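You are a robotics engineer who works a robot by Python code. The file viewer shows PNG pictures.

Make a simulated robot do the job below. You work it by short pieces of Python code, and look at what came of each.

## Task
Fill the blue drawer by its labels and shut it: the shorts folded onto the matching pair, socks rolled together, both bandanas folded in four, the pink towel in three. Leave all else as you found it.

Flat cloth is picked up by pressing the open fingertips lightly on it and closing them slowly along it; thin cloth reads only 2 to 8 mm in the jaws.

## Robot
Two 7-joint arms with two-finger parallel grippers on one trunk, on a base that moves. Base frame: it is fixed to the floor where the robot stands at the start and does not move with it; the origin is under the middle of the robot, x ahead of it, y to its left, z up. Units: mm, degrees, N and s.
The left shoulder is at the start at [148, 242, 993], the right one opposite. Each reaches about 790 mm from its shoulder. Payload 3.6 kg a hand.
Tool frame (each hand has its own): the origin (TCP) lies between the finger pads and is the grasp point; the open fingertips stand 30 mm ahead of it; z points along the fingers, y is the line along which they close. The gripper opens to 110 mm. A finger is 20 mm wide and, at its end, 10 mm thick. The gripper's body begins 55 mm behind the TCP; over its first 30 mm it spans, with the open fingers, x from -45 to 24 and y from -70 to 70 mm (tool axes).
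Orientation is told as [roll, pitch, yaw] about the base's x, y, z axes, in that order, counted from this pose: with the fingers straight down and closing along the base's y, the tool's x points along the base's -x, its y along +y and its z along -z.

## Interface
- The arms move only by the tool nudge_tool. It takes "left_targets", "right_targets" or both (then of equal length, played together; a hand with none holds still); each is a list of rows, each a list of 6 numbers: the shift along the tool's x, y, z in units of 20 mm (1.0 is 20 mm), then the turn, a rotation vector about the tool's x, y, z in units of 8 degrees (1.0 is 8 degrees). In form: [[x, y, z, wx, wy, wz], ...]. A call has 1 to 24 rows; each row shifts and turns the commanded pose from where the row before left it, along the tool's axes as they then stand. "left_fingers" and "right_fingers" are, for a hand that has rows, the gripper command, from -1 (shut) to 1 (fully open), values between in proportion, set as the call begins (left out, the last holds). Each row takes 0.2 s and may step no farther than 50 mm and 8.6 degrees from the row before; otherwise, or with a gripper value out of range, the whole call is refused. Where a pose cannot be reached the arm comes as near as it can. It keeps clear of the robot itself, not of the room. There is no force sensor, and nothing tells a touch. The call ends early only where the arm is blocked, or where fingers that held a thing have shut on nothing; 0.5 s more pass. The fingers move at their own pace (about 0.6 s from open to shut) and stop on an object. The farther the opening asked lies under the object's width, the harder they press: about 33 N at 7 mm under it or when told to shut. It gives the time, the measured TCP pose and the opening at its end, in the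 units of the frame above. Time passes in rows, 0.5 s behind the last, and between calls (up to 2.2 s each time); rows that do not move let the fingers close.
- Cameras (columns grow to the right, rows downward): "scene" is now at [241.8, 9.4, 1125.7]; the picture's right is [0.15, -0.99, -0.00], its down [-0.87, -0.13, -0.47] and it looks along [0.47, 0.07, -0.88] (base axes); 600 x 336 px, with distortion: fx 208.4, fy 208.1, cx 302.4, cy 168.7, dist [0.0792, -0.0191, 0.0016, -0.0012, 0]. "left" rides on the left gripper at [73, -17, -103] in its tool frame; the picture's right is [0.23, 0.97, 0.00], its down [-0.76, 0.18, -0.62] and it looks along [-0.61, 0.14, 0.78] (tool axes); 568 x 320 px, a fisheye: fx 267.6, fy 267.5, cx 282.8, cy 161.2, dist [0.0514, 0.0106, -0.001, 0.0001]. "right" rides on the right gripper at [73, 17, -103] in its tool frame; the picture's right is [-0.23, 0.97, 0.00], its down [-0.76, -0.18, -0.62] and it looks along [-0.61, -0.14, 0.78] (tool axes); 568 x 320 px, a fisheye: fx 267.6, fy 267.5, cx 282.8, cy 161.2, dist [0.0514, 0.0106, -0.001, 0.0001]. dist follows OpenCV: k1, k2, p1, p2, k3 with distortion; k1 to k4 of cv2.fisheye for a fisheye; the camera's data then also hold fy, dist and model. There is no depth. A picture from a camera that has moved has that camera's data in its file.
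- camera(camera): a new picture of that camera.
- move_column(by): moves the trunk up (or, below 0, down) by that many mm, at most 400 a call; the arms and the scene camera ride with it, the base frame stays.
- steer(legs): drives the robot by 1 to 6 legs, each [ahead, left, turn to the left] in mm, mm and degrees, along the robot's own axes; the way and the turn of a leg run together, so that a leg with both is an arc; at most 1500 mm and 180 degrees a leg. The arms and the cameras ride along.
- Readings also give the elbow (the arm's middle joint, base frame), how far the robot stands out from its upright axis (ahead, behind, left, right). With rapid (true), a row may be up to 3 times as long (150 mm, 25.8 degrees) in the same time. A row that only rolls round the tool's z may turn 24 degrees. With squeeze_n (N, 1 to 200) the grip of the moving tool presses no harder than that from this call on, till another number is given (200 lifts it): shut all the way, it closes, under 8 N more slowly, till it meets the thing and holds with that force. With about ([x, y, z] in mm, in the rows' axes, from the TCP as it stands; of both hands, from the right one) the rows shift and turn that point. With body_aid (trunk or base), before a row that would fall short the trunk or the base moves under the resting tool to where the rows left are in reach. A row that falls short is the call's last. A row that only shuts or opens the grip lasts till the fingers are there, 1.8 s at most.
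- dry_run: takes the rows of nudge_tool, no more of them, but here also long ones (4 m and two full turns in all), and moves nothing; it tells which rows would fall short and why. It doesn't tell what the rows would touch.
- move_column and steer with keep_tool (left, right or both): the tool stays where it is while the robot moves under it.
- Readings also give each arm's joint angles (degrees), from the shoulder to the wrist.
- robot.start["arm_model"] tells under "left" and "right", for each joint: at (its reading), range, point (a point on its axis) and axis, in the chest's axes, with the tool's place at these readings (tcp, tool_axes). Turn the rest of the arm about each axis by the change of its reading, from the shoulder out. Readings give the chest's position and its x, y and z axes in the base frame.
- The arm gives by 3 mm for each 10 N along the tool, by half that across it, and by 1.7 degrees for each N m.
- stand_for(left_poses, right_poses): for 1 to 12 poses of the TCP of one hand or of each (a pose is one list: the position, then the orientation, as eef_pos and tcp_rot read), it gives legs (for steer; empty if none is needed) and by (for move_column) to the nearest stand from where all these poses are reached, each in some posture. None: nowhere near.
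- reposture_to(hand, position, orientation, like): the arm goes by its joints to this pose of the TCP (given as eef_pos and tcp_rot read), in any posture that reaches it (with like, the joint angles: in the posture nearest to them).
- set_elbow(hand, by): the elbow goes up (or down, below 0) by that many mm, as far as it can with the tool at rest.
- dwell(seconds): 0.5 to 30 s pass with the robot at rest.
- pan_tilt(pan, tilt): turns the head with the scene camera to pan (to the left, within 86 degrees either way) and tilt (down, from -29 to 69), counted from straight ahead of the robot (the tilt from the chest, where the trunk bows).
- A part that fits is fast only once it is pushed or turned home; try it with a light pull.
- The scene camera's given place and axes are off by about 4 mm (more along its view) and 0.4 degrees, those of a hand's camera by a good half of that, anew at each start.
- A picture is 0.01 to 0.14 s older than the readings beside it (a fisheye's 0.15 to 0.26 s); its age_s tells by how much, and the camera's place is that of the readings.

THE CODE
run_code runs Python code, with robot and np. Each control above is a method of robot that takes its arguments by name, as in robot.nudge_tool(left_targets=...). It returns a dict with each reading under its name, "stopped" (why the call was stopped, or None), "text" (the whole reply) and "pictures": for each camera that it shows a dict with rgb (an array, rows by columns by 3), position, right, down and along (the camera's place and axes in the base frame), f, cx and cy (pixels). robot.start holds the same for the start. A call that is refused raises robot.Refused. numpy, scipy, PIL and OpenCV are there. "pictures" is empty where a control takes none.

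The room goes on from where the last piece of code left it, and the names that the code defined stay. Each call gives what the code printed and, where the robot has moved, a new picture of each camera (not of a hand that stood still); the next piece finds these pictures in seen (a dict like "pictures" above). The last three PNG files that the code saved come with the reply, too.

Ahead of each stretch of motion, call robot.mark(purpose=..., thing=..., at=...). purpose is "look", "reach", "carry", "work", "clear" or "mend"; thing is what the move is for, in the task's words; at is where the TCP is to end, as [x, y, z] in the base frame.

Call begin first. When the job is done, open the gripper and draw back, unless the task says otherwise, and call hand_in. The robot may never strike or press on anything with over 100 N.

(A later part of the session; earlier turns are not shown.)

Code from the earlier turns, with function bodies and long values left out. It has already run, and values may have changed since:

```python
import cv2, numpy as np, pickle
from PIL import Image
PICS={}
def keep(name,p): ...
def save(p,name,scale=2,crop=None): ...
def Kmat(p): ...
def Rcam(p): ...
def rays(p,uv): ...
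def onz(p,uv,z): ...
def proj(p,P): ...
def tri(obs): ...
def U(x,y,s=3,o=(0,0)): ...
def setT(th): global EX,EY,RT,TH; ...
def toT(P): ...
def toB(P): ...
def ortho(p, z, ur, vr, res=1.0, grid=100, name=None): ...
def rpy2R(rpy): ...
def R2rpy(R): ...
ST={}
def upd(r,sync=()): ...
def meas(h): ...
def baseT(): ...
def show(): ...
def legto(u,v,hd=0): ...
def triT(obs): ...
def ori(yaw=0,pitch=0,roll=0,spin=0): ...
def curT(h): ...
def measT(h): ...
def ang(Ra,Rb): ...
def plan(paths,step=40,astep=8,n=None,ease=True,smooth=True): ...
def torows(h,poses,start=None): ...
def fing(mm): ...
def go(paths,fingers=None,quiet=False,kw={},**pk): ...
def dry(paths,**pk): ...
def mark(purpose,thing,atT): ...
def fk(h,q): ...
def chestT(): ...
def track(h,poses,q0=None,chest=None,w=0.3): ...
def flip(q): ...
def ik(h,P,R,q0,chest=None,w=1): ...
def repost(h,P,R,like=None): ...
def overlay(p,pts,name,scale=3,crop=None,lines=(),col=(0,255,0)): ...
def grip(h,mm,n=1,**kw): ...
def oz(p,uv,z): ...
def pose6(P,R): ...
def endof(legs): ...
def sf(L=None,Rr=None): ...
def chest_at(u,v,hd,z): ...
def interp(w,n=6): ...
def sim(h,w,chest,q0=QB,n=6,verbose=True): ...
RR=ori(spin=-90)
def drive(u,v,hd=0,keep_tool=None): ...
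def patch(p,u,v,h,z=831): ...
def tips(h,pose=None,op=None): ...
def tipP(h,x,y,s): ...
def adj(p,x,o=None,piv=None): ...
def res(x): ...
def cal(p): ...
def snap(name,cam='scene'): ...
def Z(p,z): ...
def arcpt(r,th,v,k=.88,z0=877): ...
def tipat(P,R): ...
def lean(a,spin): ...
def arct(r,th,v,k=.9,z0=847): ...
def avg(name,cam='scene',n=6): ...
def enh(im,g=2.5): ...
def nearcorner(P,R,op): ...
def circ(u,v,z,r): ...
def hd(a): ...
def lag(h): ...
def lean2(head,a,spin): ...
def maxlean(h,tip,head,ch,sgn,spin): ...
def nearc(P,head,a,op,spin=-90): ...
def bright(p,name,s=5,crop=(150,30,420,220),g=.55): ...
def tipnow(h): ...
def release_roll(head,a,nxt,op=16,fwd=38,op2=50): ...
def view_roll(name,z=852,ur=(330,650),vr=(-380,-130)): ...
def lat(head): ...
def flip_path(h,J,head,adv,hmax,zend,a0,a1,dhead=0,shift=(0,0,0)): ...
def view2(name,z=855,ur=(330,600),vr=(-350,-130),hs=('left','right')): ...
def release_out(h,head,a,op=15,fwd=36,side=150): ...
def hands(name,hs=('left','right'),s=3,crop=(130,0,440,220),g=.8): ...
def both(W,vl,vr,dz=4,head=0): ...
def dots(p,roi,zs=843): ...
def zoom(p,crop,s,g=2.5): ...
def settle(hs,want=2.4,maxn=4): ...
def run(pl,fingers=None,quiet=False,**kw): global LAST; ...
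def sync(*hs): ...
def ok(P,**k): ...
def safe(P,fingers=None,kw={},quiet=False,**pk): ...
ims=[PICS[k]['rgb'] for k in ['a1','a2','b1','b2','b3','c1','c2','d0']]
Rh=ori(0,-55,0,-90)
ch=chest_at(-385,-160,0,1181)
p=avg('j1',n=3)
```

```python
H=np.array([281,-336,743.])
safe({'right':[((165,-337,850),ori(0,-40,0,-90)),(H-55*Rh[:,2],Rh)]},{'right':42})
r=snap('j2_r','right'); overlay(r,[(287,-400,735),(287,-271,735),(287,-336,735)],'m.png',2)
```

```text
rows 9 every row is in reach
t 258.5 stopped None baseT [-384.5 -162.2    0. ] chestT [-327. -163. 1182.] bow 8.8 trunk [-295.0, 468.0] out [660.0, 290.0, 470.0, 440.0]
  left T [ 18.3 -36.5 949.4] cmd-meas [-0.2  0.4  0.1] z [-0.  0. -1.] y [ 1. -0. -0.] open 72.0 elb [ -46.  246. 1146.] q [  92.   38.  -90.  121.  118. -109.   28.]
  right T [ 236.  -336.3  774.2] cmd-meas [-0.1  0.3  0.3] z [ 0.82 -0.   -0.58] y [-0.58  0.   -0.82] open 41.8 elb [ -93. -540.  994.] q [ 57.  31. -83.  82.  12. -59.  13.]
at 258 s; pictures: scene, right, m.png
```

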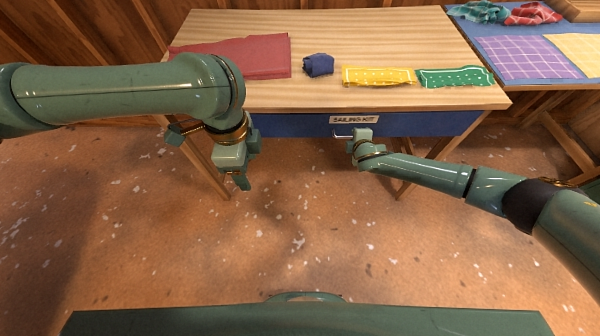

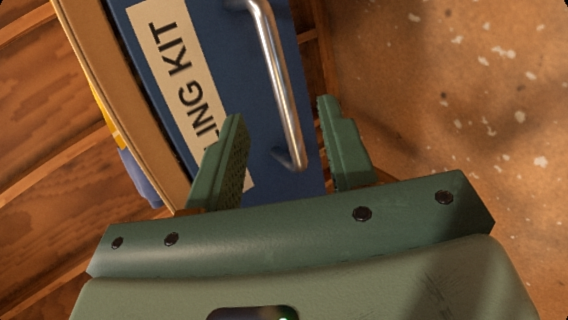

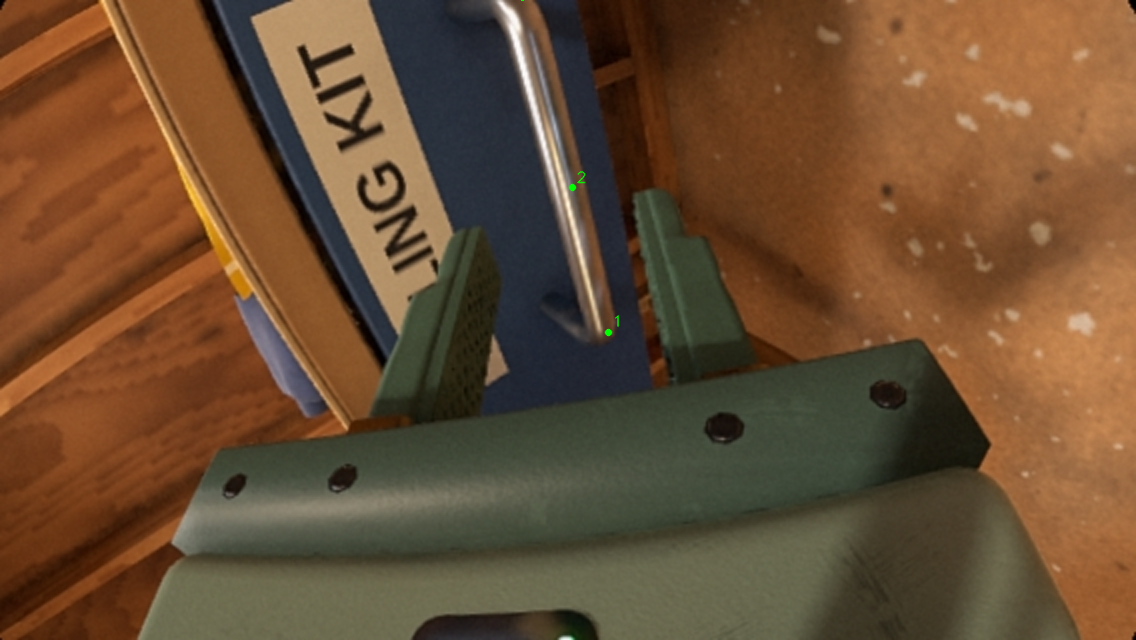

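```python
safe({'right':[(H,Rh)]},quiet=True)
grip('right',0,squeeze_n=200)
assert 9<ST['right_opening']<14
mark('work','blue drawer',(-80,-336,743))
safe({'right':[((-80,-336,743),Rh)]},step=30)
```

```text
rows 2 every row is in reach
t 260.1 stopped None baseT [-384.5 -162.2    0. ] chestT [-327. -163. 1182.] bow 8.8 trunk [-295.0, 468.0] out [700.0, 290.0, 470.0, 400.0]
  left T [ 18.4 -36.4 949.6] cmd-meas [-0.3  0.3 -0.1] z [-0.  0. -1.] y [ 1. -0. -0.] open 72.0 elb [ -46.  246. 1146.] q [  92.   38.  -90.  121.  118. -109.   28.]
  right T [ 280.1 -336.1  741.9] cmd-meas [0.9 0.1 1.1] z [ 0.82  0.   -0.58] y [-0.58  0.   -0.82] open 11.9 elb [ -76. -495.  989.] q [ 59.  22. -84.  61.   8. -45.  10.]
rows 14 every row is in reach
t 263.2 stopped None baseT [-384.5 -162.2    0. ] chestT [-326. -163. 1182.] bow 8.8 trunk [-295.0, 468.0] out [460.0, 290.0, 470.0, 500.0]
  left T [ 19.1 -36.4 949.3] cmd-meas [-1.   0.3  0.2] z [-0. -0. -1.] y [ 1.  0. -0.] open 72.0 elb [ -46.  246. 1146.] q [  92.   38.  -90.  121.  118. -109.   28.]
  right T [ -71.4 -336.4  743.2] cmd-meas [-8.6  0.4 -0.2] z [ 0.83 -0.01 -0.56] y [-0.56  0.   -0.83] open 11.5 elb [-258. -607.  945.] q [ 20.  46. -88. 122. -15. -95.  38.]
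at 263 s; pictures: scene, right
```

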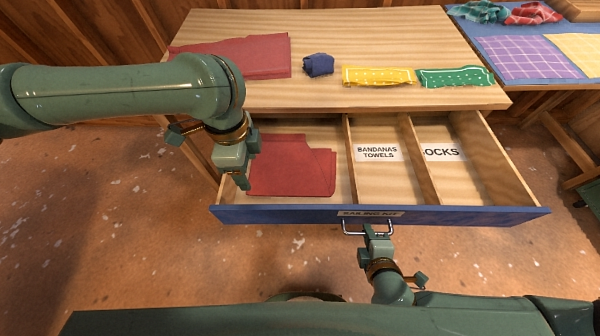

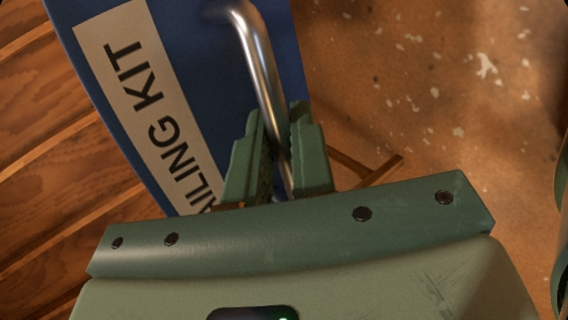

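```python
mark('work','blue drawer',(-113,-336,743))
for u in (-91,-102,-113):
    run({'right':[(np.array([u,-336,743.]),Rh)]},quiet=True)
    l=measT('right')[0][0]-u; print(u,round(l,1))
    if l>12: break
show()
p=avg('j3',n=3); ortho(p,695,(-100,480),(-800,120),.8,grid=50,name='o1.png')
```

```text
-91 8.3
-102 7.8
-113 7.8
t 264.9 stopped None baseT [-384.5 -162.1    0. ] chestT [-326. -163. 1182.] bow 8.8 trunk [-295.0, 468.0] out [460.0, 290.0, 470.0, 510.0]
  left T [ 18.9 -36.6 949.4] cmd-meas [-0.8  0.5  0.1] z [-0. -0. -1.] y [ 1.  0. -0.] open 72.0 elb [ -46.  246. 1146.] q [  92.   38.  -90.  121.  118. -109.   28.]
  right T [-105.2 -336.4  743. ] cmd-meas [-7.8  0.4  0. ] z [ 0.83 -0.01 -0.56] y [-0.56  0.   -0.83] open 11.5 elb [-277. -608.  943.] q [ 16.  46. -89. 123. -19. -98.  40.]
at 265 s; pictures: scene, right, o1.png
```

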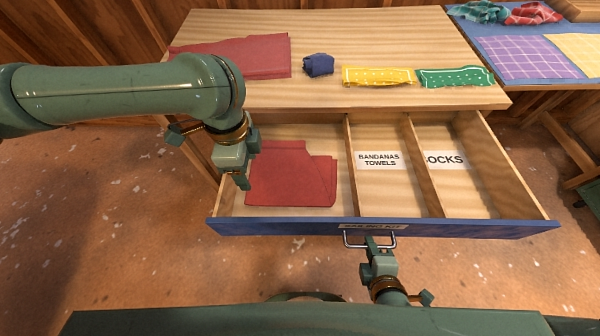

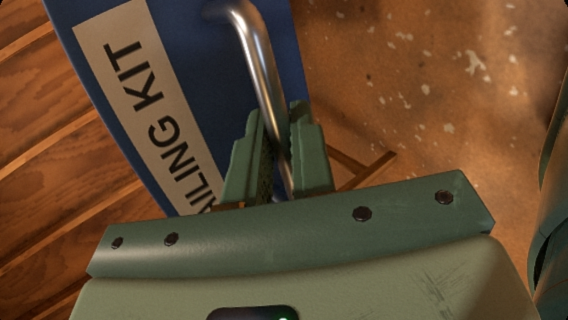

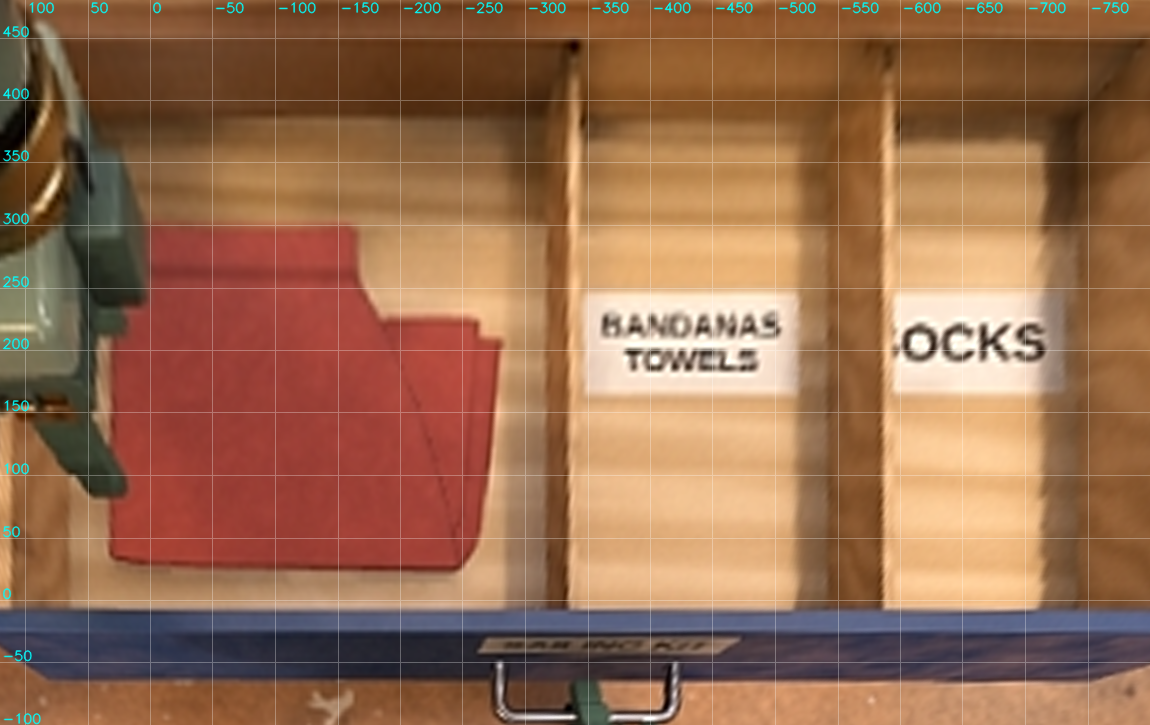

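```python
mark('clear','blue drawer',(30,-560,985))
H2=measT('right')[0].round(1); print(H2)
run({'right':[(H2,Rh)]},{'right':42},quiet=True)
P={'right':[(H2-50*Rh[:,2],Rh),((-140,-440,805),Rh),((-115,-570,865),ori(8,-52,0,-90)),((-25,-600,940),ori(20,-30,0,-90)),((30,-560,985),ori(30,0,0,-90))]}
o=sim('right',[(H2,Rh)]+P['right'],chestT(),q0=ST['right_joint angles'])
dry(P)
```

```text
[-105.2 -336.4  743. ]
    right [  7.  46. -78. 123. -24. -90.  31.] err 0.0 0.0 elb [-310. -608.  940.]
    right [ -3.  47. -76. 130. -29. -93.  29.] err 0.0 0.0 elb [-346. -614.  949.]
    right [ -6.  71. -71. 139. -31. -84.  40.] err 0.0 0.0 elb [-331. -691. 1054.]
    right [ -4. 108. -70. 137. -49. -60.  67.] err 0.0 0.0 elb [-282. -710. 1245.]
    right [ -0. 129. -41. 130. -49.  -2.  61.] err 0.0 0.0 elb [-257. -658. 1355.]
    right [-19. 141.  -5. 115. -65.  48.  66.] err 0.0 0.0 elb [-171. -604. 1378.]
rows 17 every row is in reach
at 266 s; pictures: scene, right
```

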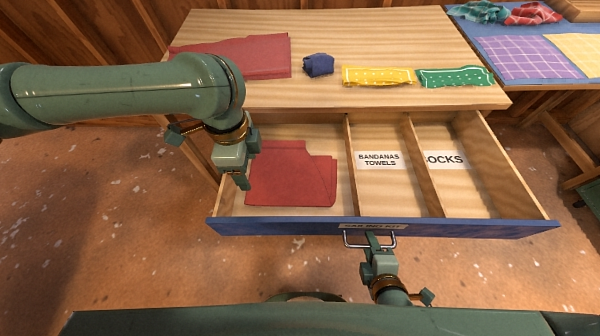

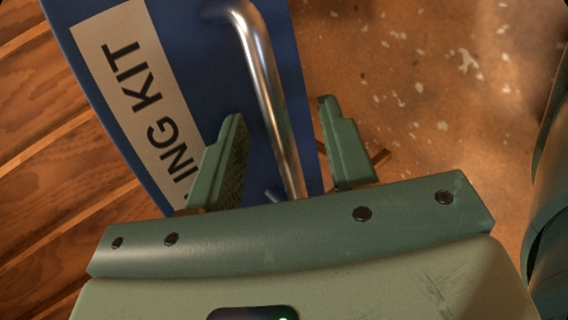

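```python
P={'right':[(H2-48*Rh[:,2],Rh),((-135,-345,825),ori(0,-66,0,-90)),((-70,-345,862),ori(0,-72,0,-90)),((30,-350,885),ori(0,-60,0,-90)),((80,-390,940),ori(5,-25,0,-90)),((70,-440,985),ori(20,0,0,-90))]}
o=sim('right',[(H2,Rh)]+P['right'],chestT(),q0=ST['right_joint angles'])
print(max(a[0][3] for a in o))
dry(P)
```

```text
right [  7.  46. -78. 123. -24. -90.  31.] err 0.0 0.0 elb [-310. -608.  940.]
    right [ -2.  47. -76. 130. -29. -93.  29.] err 0.0 0.0 elb [-345. -614.  948.]
    right [ -6.  50. -74. 135. -41. -94.  29.] err 0.0 0.0 elb [-357. -624.  960.]
    right [ -0.  49. -67. 138. -37. -89.  22.] err 0.0 0.0 elb [-332. -621.  953.]
    right [ 14.  44. -51. 138.   4. -91.   3.] err 0.0 0.0 elb [-266. -605.  941.]
    right [  43.   45.  -38.  128.   87. -124.    2.] err 0.0 0.0 elb [-157. -613. 1000.]
    right [  77.   56.  -64.  113.  128. -128.  -11.] err 0.0 0.0 elb [-122. -650. 1119.]
140.02064239274117
rows 17 every row is in reach
at 266 s; pictures: scene
```

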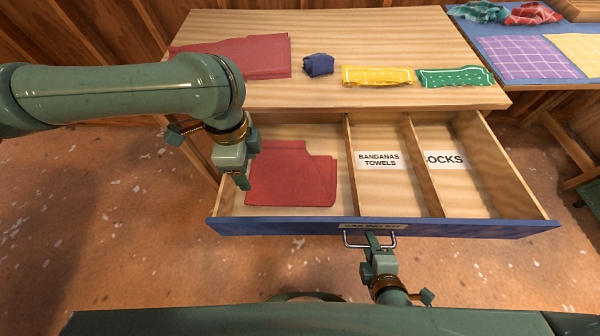

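```python
go(P)
def legs_for(W):
    u,v,h=baseT(); out=[]
    for U_,V_,H_ in W:
        d=np.array([U_-u,V_-v]); hr=np.radians(h)
        d=np.array([[np.cos(hr),np.sin(hr)],[-np.sin(hr),np.cos(hr)]])@d
        th=np.radians((H_-h+180)%360-180)
        if abs(th)>1e-4:
            V=np.array([[np.sin(th),-(1-np.cos(th))],[1-np.cos(th),np.sin(th)]])/th; d=np.linalg.solve(V,d)
        out.append([float(d[0]),float(d[1]),float(np.degrees(th))]); u,v,h=U_,V_,H_
    return out
def drives(W):
    r=upd(robot.steer(legs=legs_for(W)),('left','right'))
    if r['stopped']: print(r['text'][:600])
    show(); return r
mark('reach','shorts',(490,100,875))
drives([(-250,270,0),(90,280,0)])
p=avg('j4',n=4); Image.fromarray(enh(ortho(p,848,(380,850),(-300,420),.6,grid=50),1.6)).save('o1.png')
```

```text
t 269.6 stopped None baseT [-384.5 -162.2    0. ] chestT [-327. -163. 1181.] bow 8.8 trunk [-295.0, 468.0] out [510.0, 290.0, 470.0, 560.0]
  left T [ 18.4 -36.4 949.5] cmd-meas [-0.3  0.3  0. ] z [-0.  0. -1.] y [ 1. -0. -0.] open 72.0 elb [ -46.  246. 1146.] q [  92.   38.  -90.  121.  118. -109.   28.]
  right T [  70.6 -440.4  984.8] cmd-meas [-0.6  0.4  0.2] z [-0.    0.01 -1.  ] y [-0.94 -0.34 -0.  ] open 41.8 elb [-122. -651. 1121.] q [  78.   57.  -64.  113.  128. -126.  -12.]
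t 276.8 stopped None baseT [ 87.9 277.7   0.5] chestT [ 145.  280. 1181.] bow 8.8 trunk [-294.0, 469.0] out [520.0, 320.0, 470.0, 560.0]
  left T [489.6 407.6 950. ] cmd-meas [0. 0. 0.] z [-0. -0. -1.] y [ 1.    0.01 -0.  ] open 72.0 elb [ 425.  690. 1146.] q [  92.   38.  -90.  121.  118. -109.   28.]
  right T [544.7   4.2 984.9] cmd-meas [0. 0. 0.] z [-0.  0. -1.] y [-0.94 -0.35  0.  ] open 41.8 elb [ 353. -206. 1122.] q [  78.   57.  -65.  113.  128. -127.  -12.]
at 277 s; pictures: scene, right, left, o1.png
```

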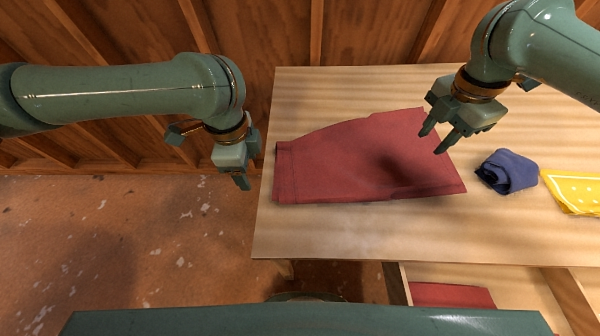

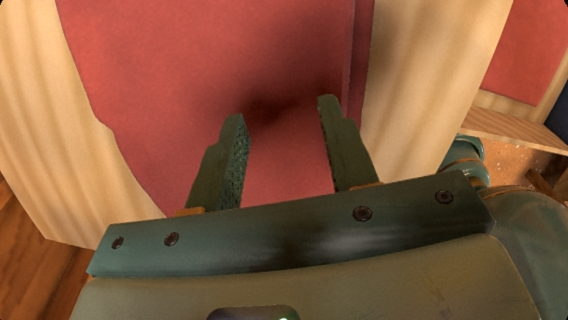

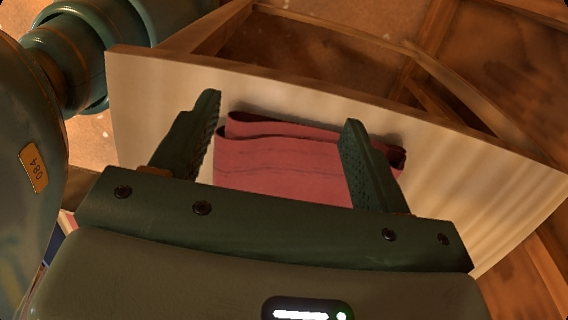

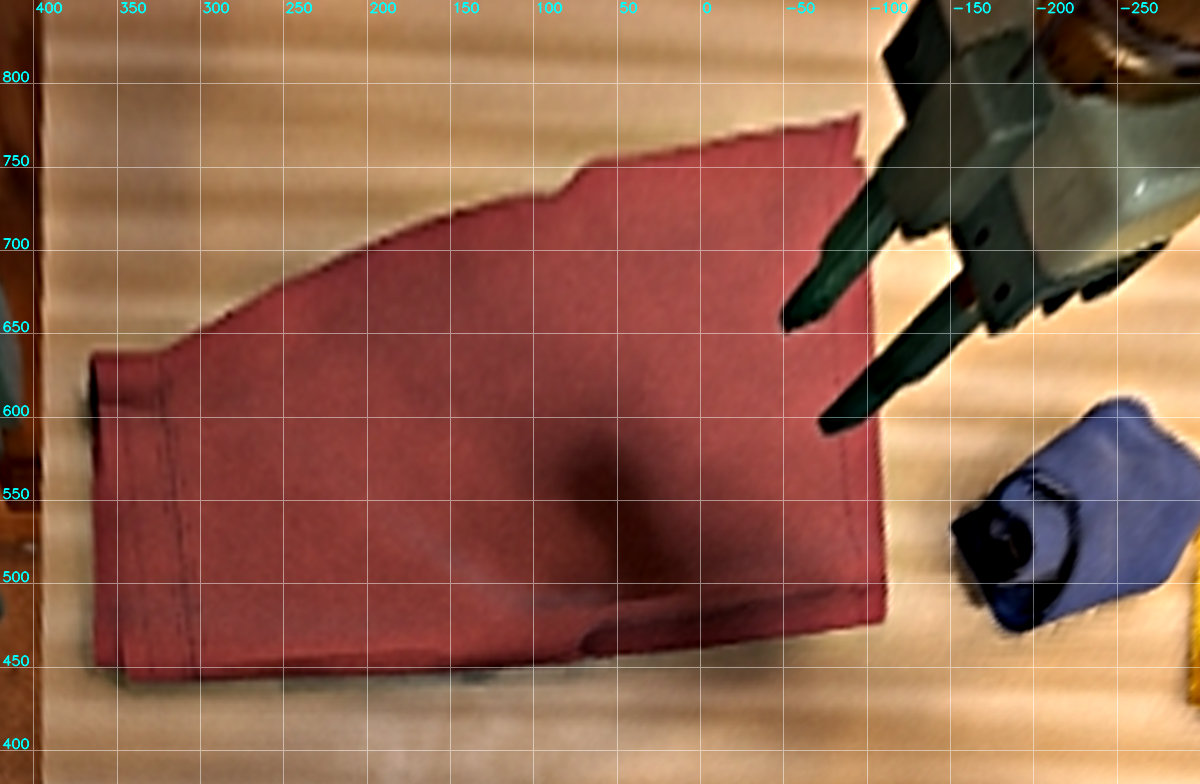

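```python
HL=92.4
Rl=ori(HL,0,0,90); Rr=ori(HL,0,0,-90)
A=np.array([495,108.]); B=np.array([682,116.])
P={'left':[((490,230,945),ori(50,0,0,90)),(Z(A,905),Rl)],'right':[((630,70,965),ori(60,0,0,-90)),(Z(B,908),Rr)]}
safe(P,{'left':66,'right':66})
hands('j5',s=2,crop=(0,0,568,320))
p=avg('j5',n=2); save(p,'m.png',4,crop=(280,60,520,260))
```

```text
rows 13 every row is in reach
t 280.0 stopped None baseT [ 87.8 277.8   0.5] chestT [ 145.  279. 1182.] bow 8.8 trunk [-294.0, 469.0] out [690.0, 320.0, 310.0, 390.0]
  left T [494.5 107.8 904.6] cmd-meas [0.5 0.2 0.4] z [ 0. -0. -1.] y [-0.04  1.   -0.  ] open 65.9 elb [ 445.  387. 1161.] q [  96.  -21. -105.   66.  121.  -91.  115.]
  right T [681.9 115.9 907.6] cmd-meas [0.1 0.1 0.4] z [ 0. -0. -1.] y [ 0.04 -1.    0.  ] open 65.9 elb [ 440.  -34. 1045.] q [  69.   18.  -50.   69.  100. -132.  -98.]
at 280 s; pictures: scene, right, left, m.png
```

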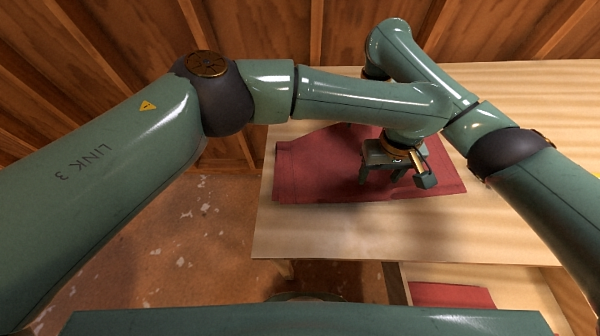

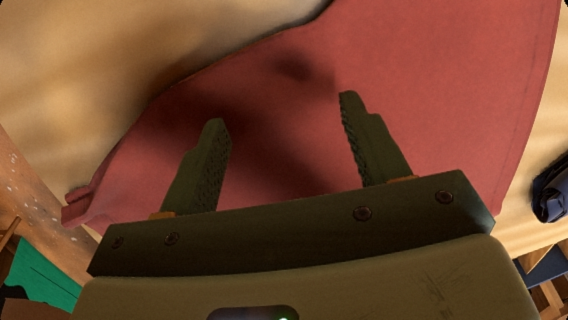

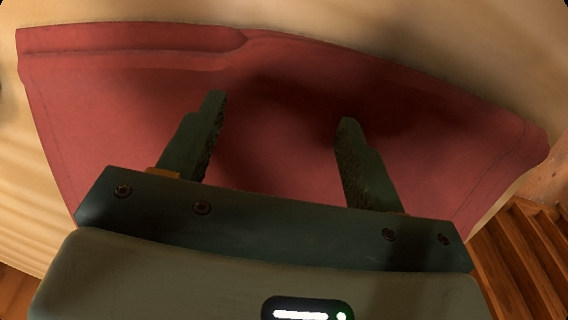

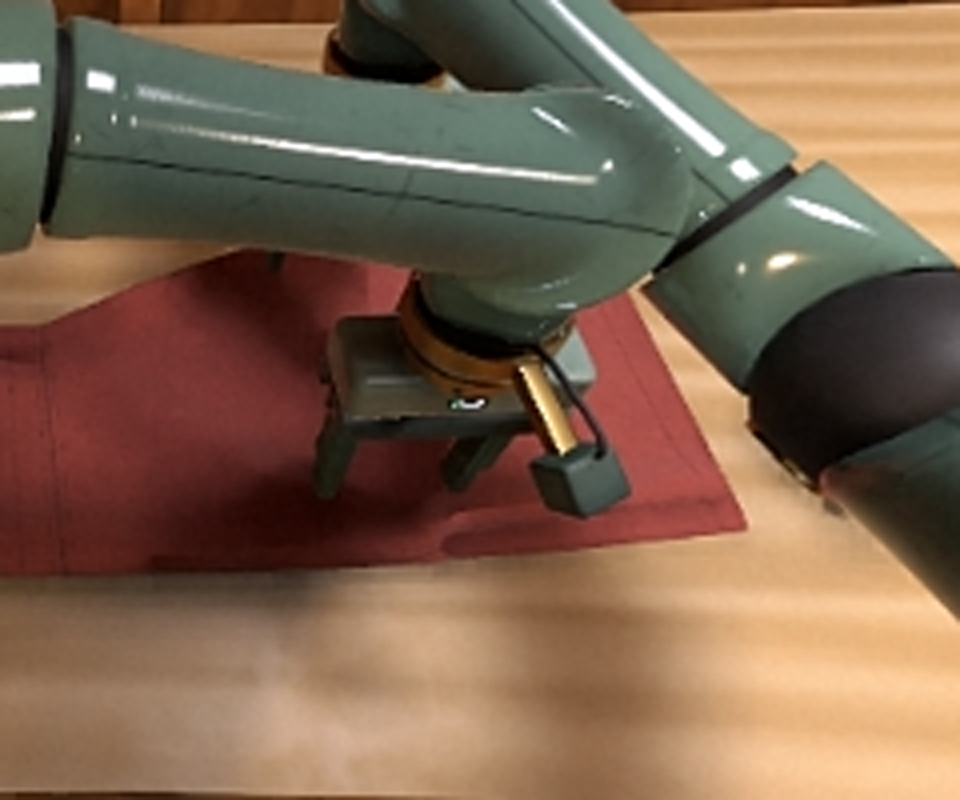

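```python
mark('reach','shorts',Z(A,877))
safe({'left':[(Z(A,877),Rl)],'right':[(Z(B,880),Rr)]},quiet=True,step=15)
settle(('left','right'),want=2.6)
show()
hands('j6',s=2,crop=(0,0,568,320))
```

```text
rows 2 every row is in reach
lag {'left': -0.5, 'right': 0.2} z {'left': 876.5, 'right': 880.2}
lag {'left': 0.4, 'right': 1.3} z {'left': 874.9, 'right': 878.8}
lag {'left': 1.9, 'right': 2.4} z {'left': 873.9, 'right': 878.6}
t 281.6 stopped None baseT [ 87.8 277.8   0.5] chestT [ 144.  280. 1182.] bow 8.7 trunk [-294.0, 469.0] out [690.0, 320.0, 310.0, 390.0]
  left T [494.6 107.8 873.9] cmd-meas [ 0.4  0.2 -1.9] z [ 0. -0. -1.] y [-0.04  1.   -0.  ] open 65.9 elb [ 441.  382. 1140.] q [  92.  -22. -107.   63.  117.  -89.  113.]
  right T [681.7 115.9 878.6] cmd-meas [ 0.3  0.1 -2.4] z [ 0. -0. -1.] y [ 0.04 -1.    0.  ] open 65.9 elb [ 434.  -29. 1032.] q [  66.   17.  -49.   67.   94. -126. -103.]
at 282 s; pictures: scene, right, left
```

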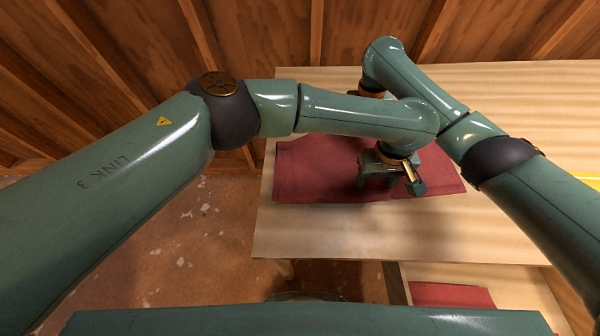

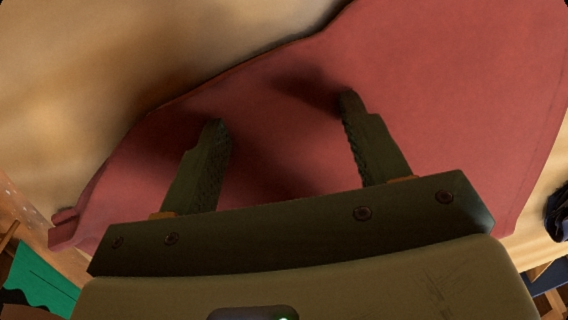

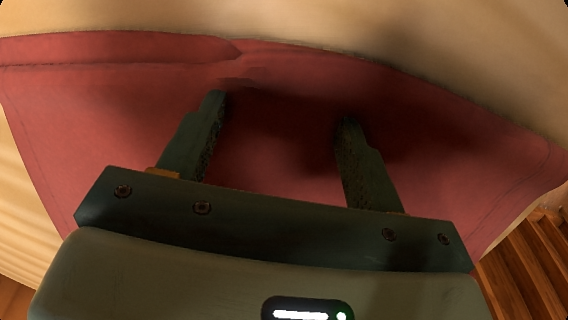

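```python
mark('work','shorts',Z(A,874))
grip(('left','right'),0,squeeze_n=20)
hands('j7',s=2,crop=(0,0,568,320),g=.6)
```

```text
t 284.7 stopped None baseT [ 87.8 277.8   0.5] chestT [ 144.  279. 1182.] bow 8.7 trunk [-294.0, 469.0] out [690.0, 320.0, 310.0, 390.0]
  left T [494.9 107.4 873.8] cmd-meas [ 0.1  0.6 -1.8] z [ 0.01  0.   -1.  ] y [-0.04  1.    0.  ] open 12.6 elb [ 441.  381. 1140.] q [  92.  -22. -107.   63.  117.  -89.  113.]
  right T [682.2 115.5 878.1] cmd-meas [-0.2  0.5 -1.9] z [-0. -0. -1.] y [ 0.05 -1.    0.  ] open 12.6 elb [ 435.  -27. 1032.] q [  66.   16.  -50.   66.   94. -126. -103.]
at 285 s; pictures: scene, right, left
```

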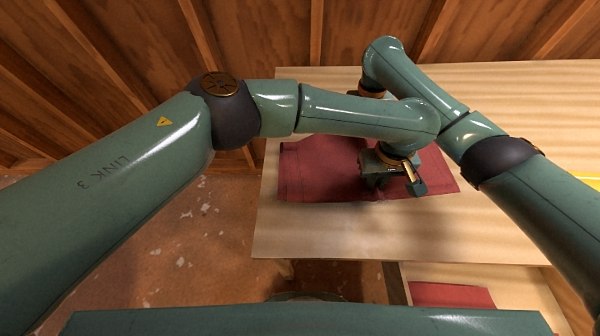

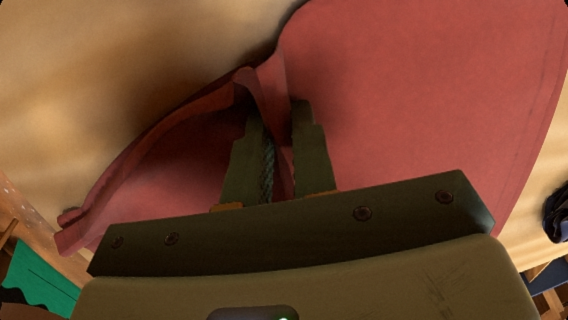

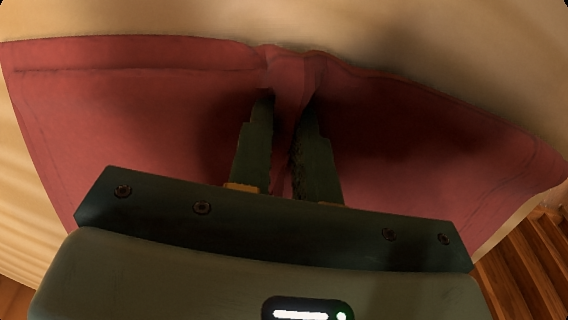

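```python
mark('carry','shorts',(400,100,1165))
def pair(c,head,z,half,dz=4):
    c=np.array(c,float); l=lat(head)[:2]
    return (Z(c+half*l,z),ori(head,0,0,90)),(Z(c-half*l,z+dz),ori(head,0,0,-90))
def pairs(W,dz=4):
    o=[pair(*w,dz=dz) for w in W]; return {'left':[a for a,b in o],'right':[b for a,b in o]}
C0=(A+B)/2; half=np.linalg.norm(A-B)/2
print(pair(C0,HL,874,half)[0][0],half)
safe(pairs([(C0,HL,905,half),(C0,HL-3,960,half)]),{'left':0,'right':0},kw={'squeeze_n':30},step=20)
hands('j8',s=2,crop=(0,0,568,320),g=.6)
```

```text
[494.997 108.081 874.   ] 93.58552238460818
rows 6 every row is in reach
t 286.5 stopped None baseT [ 87.8 277.8   0.5] chestT [ 145.  279. 1182.] bow 8.8 trunk [-294.0, 469.0] out [690.0, 320.0, 310.0, 410.0]
  left T [494.7 112.8 959.3] cmd-meas [0.2 0.2 0.7] z [ 0. -0. -1.] y [ 0.01  1.   -0.  ] open 10.8 elb [ 450.  397. 1193.] q [ 103.  -19. -100.   70.  127.  -96.  116.]
  right T [681.7 111.  964. ] cmd-meas [0.3 0.  0. ] z [ 0.  0. -1.] y [-0. -1. -0.] open 10.8 elb [ 450.  -47. 1078.] q [  76.   20.  -52.   72.  112. -139.  -87.]
at 287 s; pictures: scene, right, left
```

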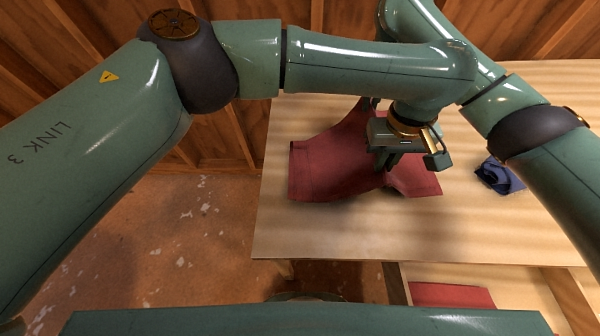

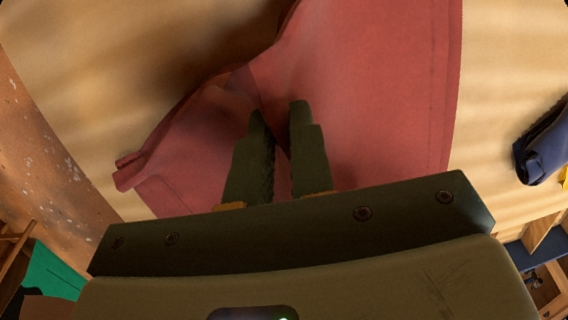

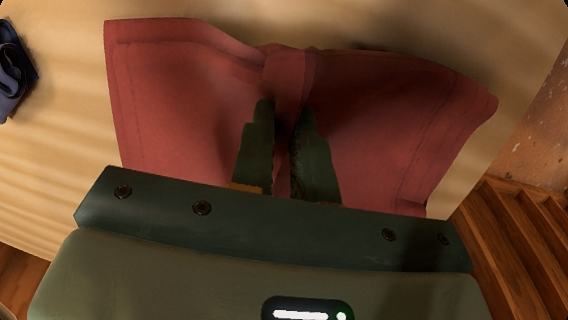

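```python
W=[(C0,88,1060,half),((575,118),78,1140,half),((520,190),40,1168,half),((490,270),0,1168,half)]
P=pairs(W)
for h in P: o=sim(h,[curT(h)]+P[h],chestT(),q0=ST[h+'_joint angles'])
dry(P,step=30,astep=6)
```

```text
left [  95.  -18.  -92.   69.  121. -107.  120.] err 0.0 0.0 elb [ 451.  399. 1160.]
    left [ 109.  -18.  -88.   68.  137. -114.  122.] err 0.0 0.0 elb [ 447.  400. 1230.]
    left [ 120.  -14.  -85.   71.  150. -119.  115.] err 0.0 0.0 elb [ 439.  420. 1287.]
    left [ 123.   10.  -82.   99.  156. -120.   84.] err 0.0 0.0 elb [ 447.  547. 1309.]
    left [ 123.   27.  -85.  107.  158. -123.   35.] err 0.0 0.0 elb [ 426.  640. 1301.]
    right [  88.   26.  -76.   71.  118. -118.  -96.] err 0.0 0.0 elb [ 457.  -69. 1132.]
    right [ 103.   26.  -82.   70.  134. -125.  -90.] err 0.0 0.0 elb [ 459.  -69. 1203.]
    right [ 116.   27.  -91.   69.  148. -128.  -78.] err 0.0 0.0 elb [ 445.  -75. 1266.]
    right [ 129.   33. -100.   92.  156. -119.  -32.] err 0.0 0.0 elb [ 407. -109. 1315.]
    right [ 136.   31.  -99.  109.  159. -110.   21.] err 0.0 0.0 elb [ 395.  -96. 1345.]
rows 21 every row is in reach
at 287 s; pictures: scene
```

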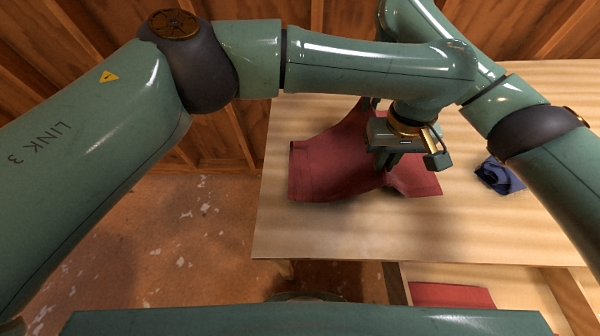

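```python
go(P,step=30,astep=6)
hands('j9',s=2,crop=(0,0,568,320),g=.6)
p=avg('j9',n=2); save(p,'m.png',2)
```

```text
t 291.9 stopped None baseT [ 87.8 277.8   0.5] chestT [ 146.  280. 1180.] bow 8.9 trunk [-294.0, 469.0] out [460.0, 320.0, 420.0, 440.0]
  left T [ 489.3  363.6 1168.1] cmd-meas [ 0.7 -0.  -0.1] z [-0. -0. -1.] y [ 1.    0.01 -0.  ] open 7.2 elb [ 438.  636. 1274.] q [ 117.   26.  -77.  107.  161. -132.   44.]
  right T [ 489.9  176.2 1171.9] cmd-meas [0.1 0.3 0.1] z [-0.  0. -1.] y [-1.   -0.01 -0.  ] open 6.8 elb [ 396.  -97. 1343.] q [ 136.   31.  -98.  109.  159. -110.   21.]
at 293 s; pictures: scene, right, left, m.png
```

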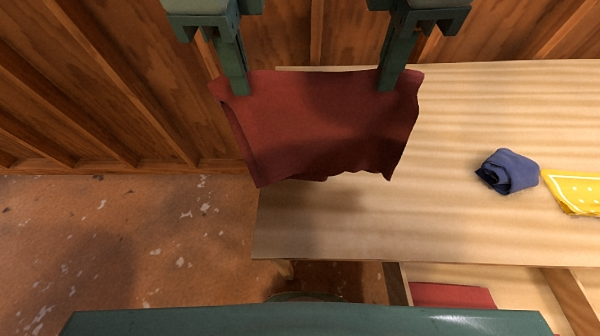

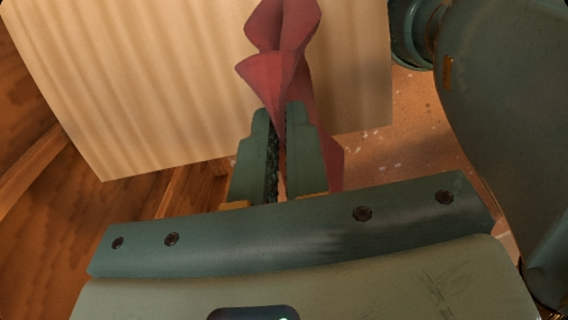

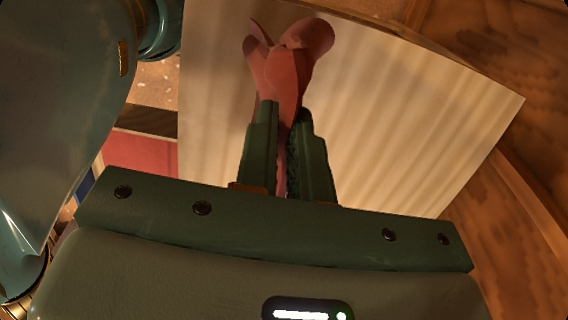

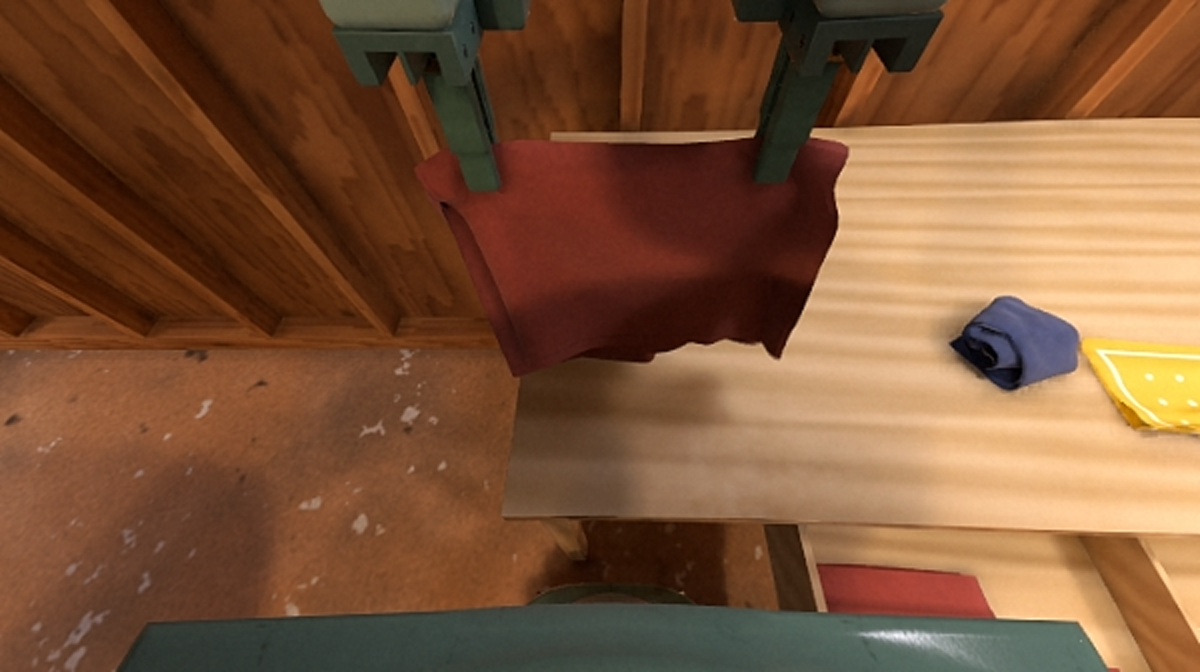

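```python
mark('carry','shorts',(40,-13,750))
drives([(-240,260,0),(-240,-100,0)])
p=avg('j10',n=3); save(p,'m.png',2); ortho(p,700,(-100,480),(-400,120),.8,grid=50,name='o1.png')
hands('j10',s=2,crop=(0,0,568,320),g=.6)
```

```text
t 298.0 stopped None baseT [-238.1  -96.2   -0.2] chestT [-181.  -98. 1180.] bow 8.9 trunk [-293.0, 470.0] out [460.0, 290.0, 420.0, 440.0]
  left T [ 164.   -18.4 1168. ] cmd-meas [0. 0. 0.] z [-0.  0. -1.] y [ 1.   -0.01 -0.  ] open 7.2 elb [ 116.  256. 1274.] q [ 117.   26.  -77.  107.  161. -132.   44.]
  right T [ 161.4 -205.8 1171.9] cmd-meas [0. 0. 0.] z [ 0.  0. -1.] y [-1.    0.01  0.  ] open 6.8 elb [  63. -478. 1343.] q [ 136.   31.  -98.  109.  159. -110.   21.]
at 299 s; pictures: scene, right, left, m.png, o1.png
```

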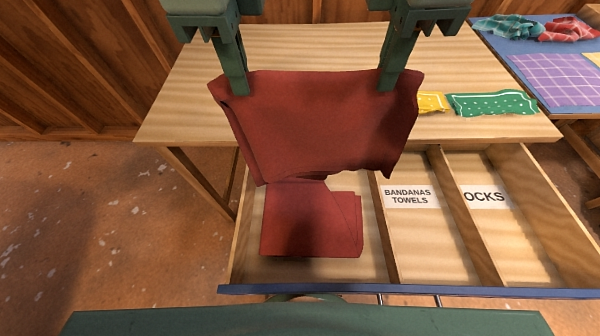

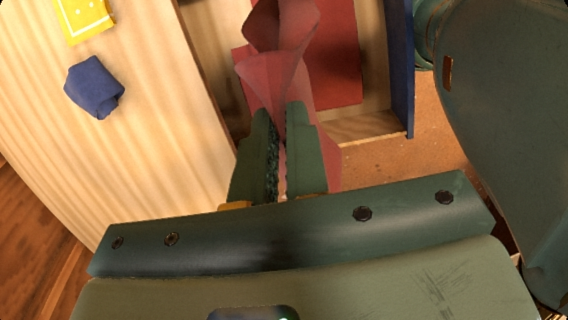

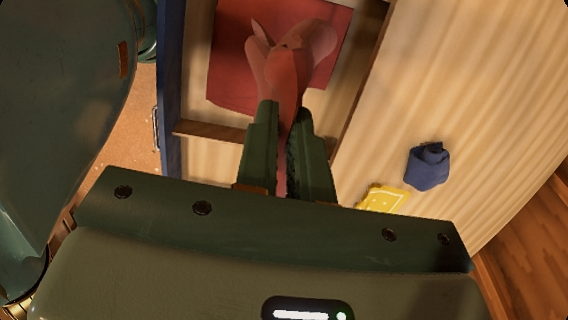

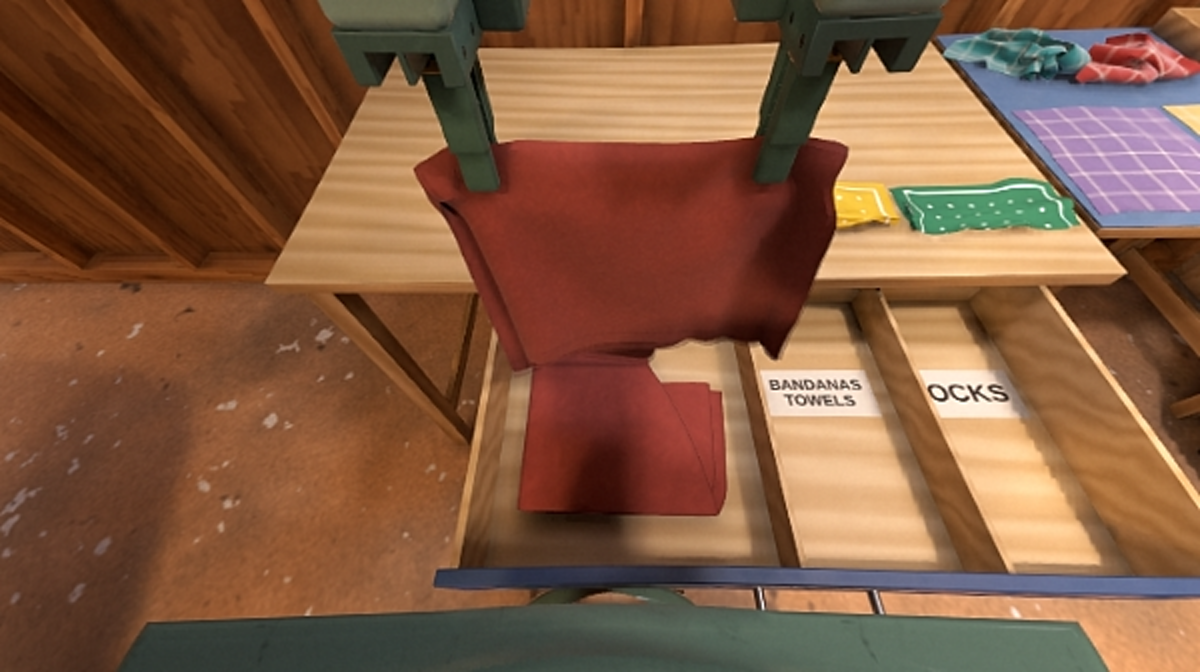

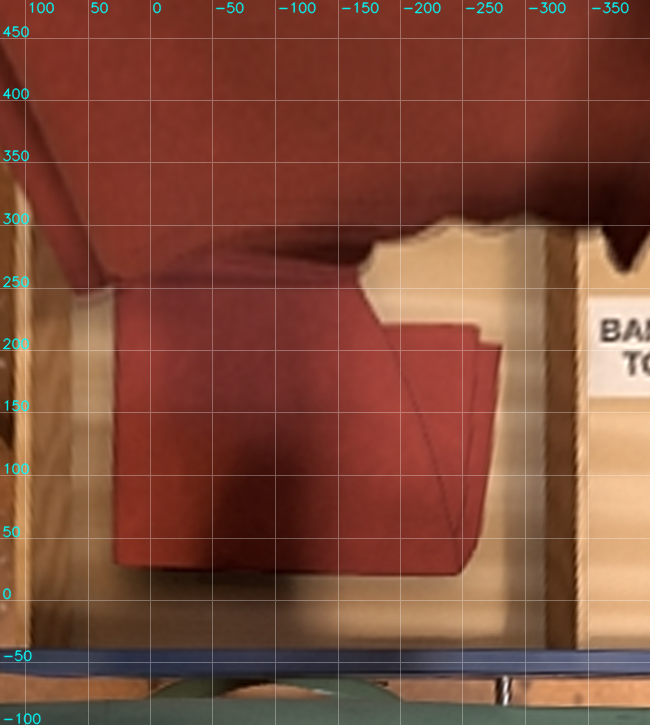

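```python
def onu(p,uv,u):
    a=toT(onz(p,uv,0.)); c=toT(np.array(p['position'])); out=[]
    for x in np.atleast_2d(a): out.append(c+(x-c)*(u-c[0])/(x[0]-c[0]))
    return np.array(out).round(0)
p=PICS['j10']
print(onu(p,[U(x,y,2) for x,y in [(415,168),(515,375),(652,360),(780,358),(847,147),(600,142),(483,190),(770,182),(720,342)]],163))
pr=PICS['j10_r']; pl=PICS['j10_l']
# model front right corner / hem corner in hand cameras
for z in (690,700,710):
    print(z,oz(p,[U(722,392,2),U(520,511,2),U(712,382,2)],z).tolist(),oz(PICS['j3'],[(336,160.5),(244,204.5)],z).tolist())
save(PICS['j3'],'m.png',6,crop=(220,120,380,240)); save(p,'m2.png',6,crop=(230,160,390,300))
```

```text
[[ 163.   28. 1144.]
 [ 163.   21.  844.]
 [ 163. -152.  880.]
 [ 163. -303.  883.]
 [ 163. -250. 1155.]
 [ 163.  -94. 1163.]
 [ 163.  -12. 1127.]
 [ 163. -211. 1131.]
 [ 163. -224.  920.]]
690 [[207.4, -285.3, 690.0], [28.6, 26.9, 690.0], [225.6, -271.7, 690.0]] [[205.0, -278.8, 690.0], [34.0, 32.1, 690.0]]
700 [[202.8, -282.3, 700.0], [26.9, 24.9, 700.0], [220.7, -268.9, 700.0]] [[198.2, -276.9, 700.0], [29.8, 29.1, 700.0]]
710 [[198.2, -279.3, 710.0], [25.1, 23.0, 710.0], [215.8, -266.2, 710.0]] [[191.3, -275.1, 710.0], [25.7, 26.0, 710.0]]
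at 299 s; pictures: m.png, m2.png
```

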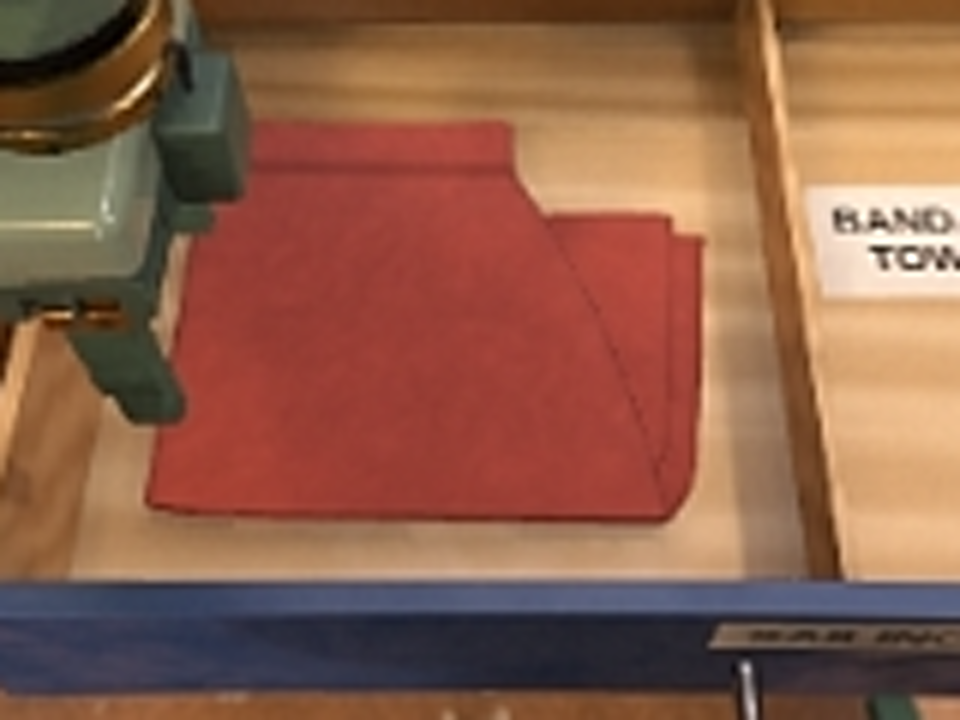

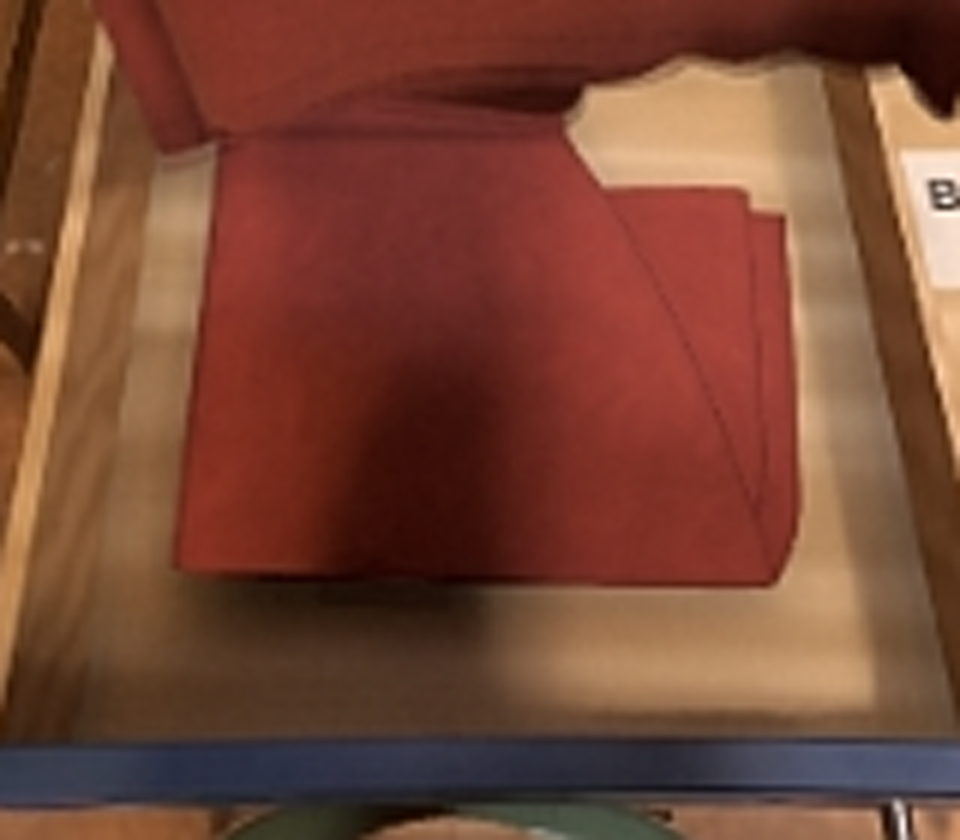

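```python
VL,VR=-15,-202.3
P=both([(250,1075,0),(285,1000,0),(297,945,0),(272,917,0),(243,892,-2)],VL,VR)
safe(P,step=25)
p=avg('j11',n=2); save(p,'m.png',4,crop=(190,60,440,300))
hands('j11',s=2,crop=(0,0,568,320),g=.6)
```

```text
rows 14 every row is in reach
t 304.3 stopped None baseT [-238.   -96.2   -0.1] chestT [-181.  -97. 1180.] bow 8.9 trunk [-293.0, 470.0] out [540.0, 290.0, 410.0, 430.0]
  left T [241.4 -14.6 922. ] cmd-meas [ 0.5 -0.4 -0. ] z [ 0.04  0.   -1.  ] y [ 1.   -0.    0.04] open 7.2 elb [ 113.  243. 1062.] q [  74.   24.  -70.  100.  112. -127.   25.]
  right T [ 242.1 -201.4  925.6] cmd-meas [-0.1 -0.9  0.4] z [ 0.03 -0.   -1.  ] y [-1.    0.   -0.03] open 6.8 elb [ 124. -462. 1179.] q [ 100.   28. -103.  101.  114.  -92.   11.]
at 305 s; pictures: scene, right, left, m.png
```

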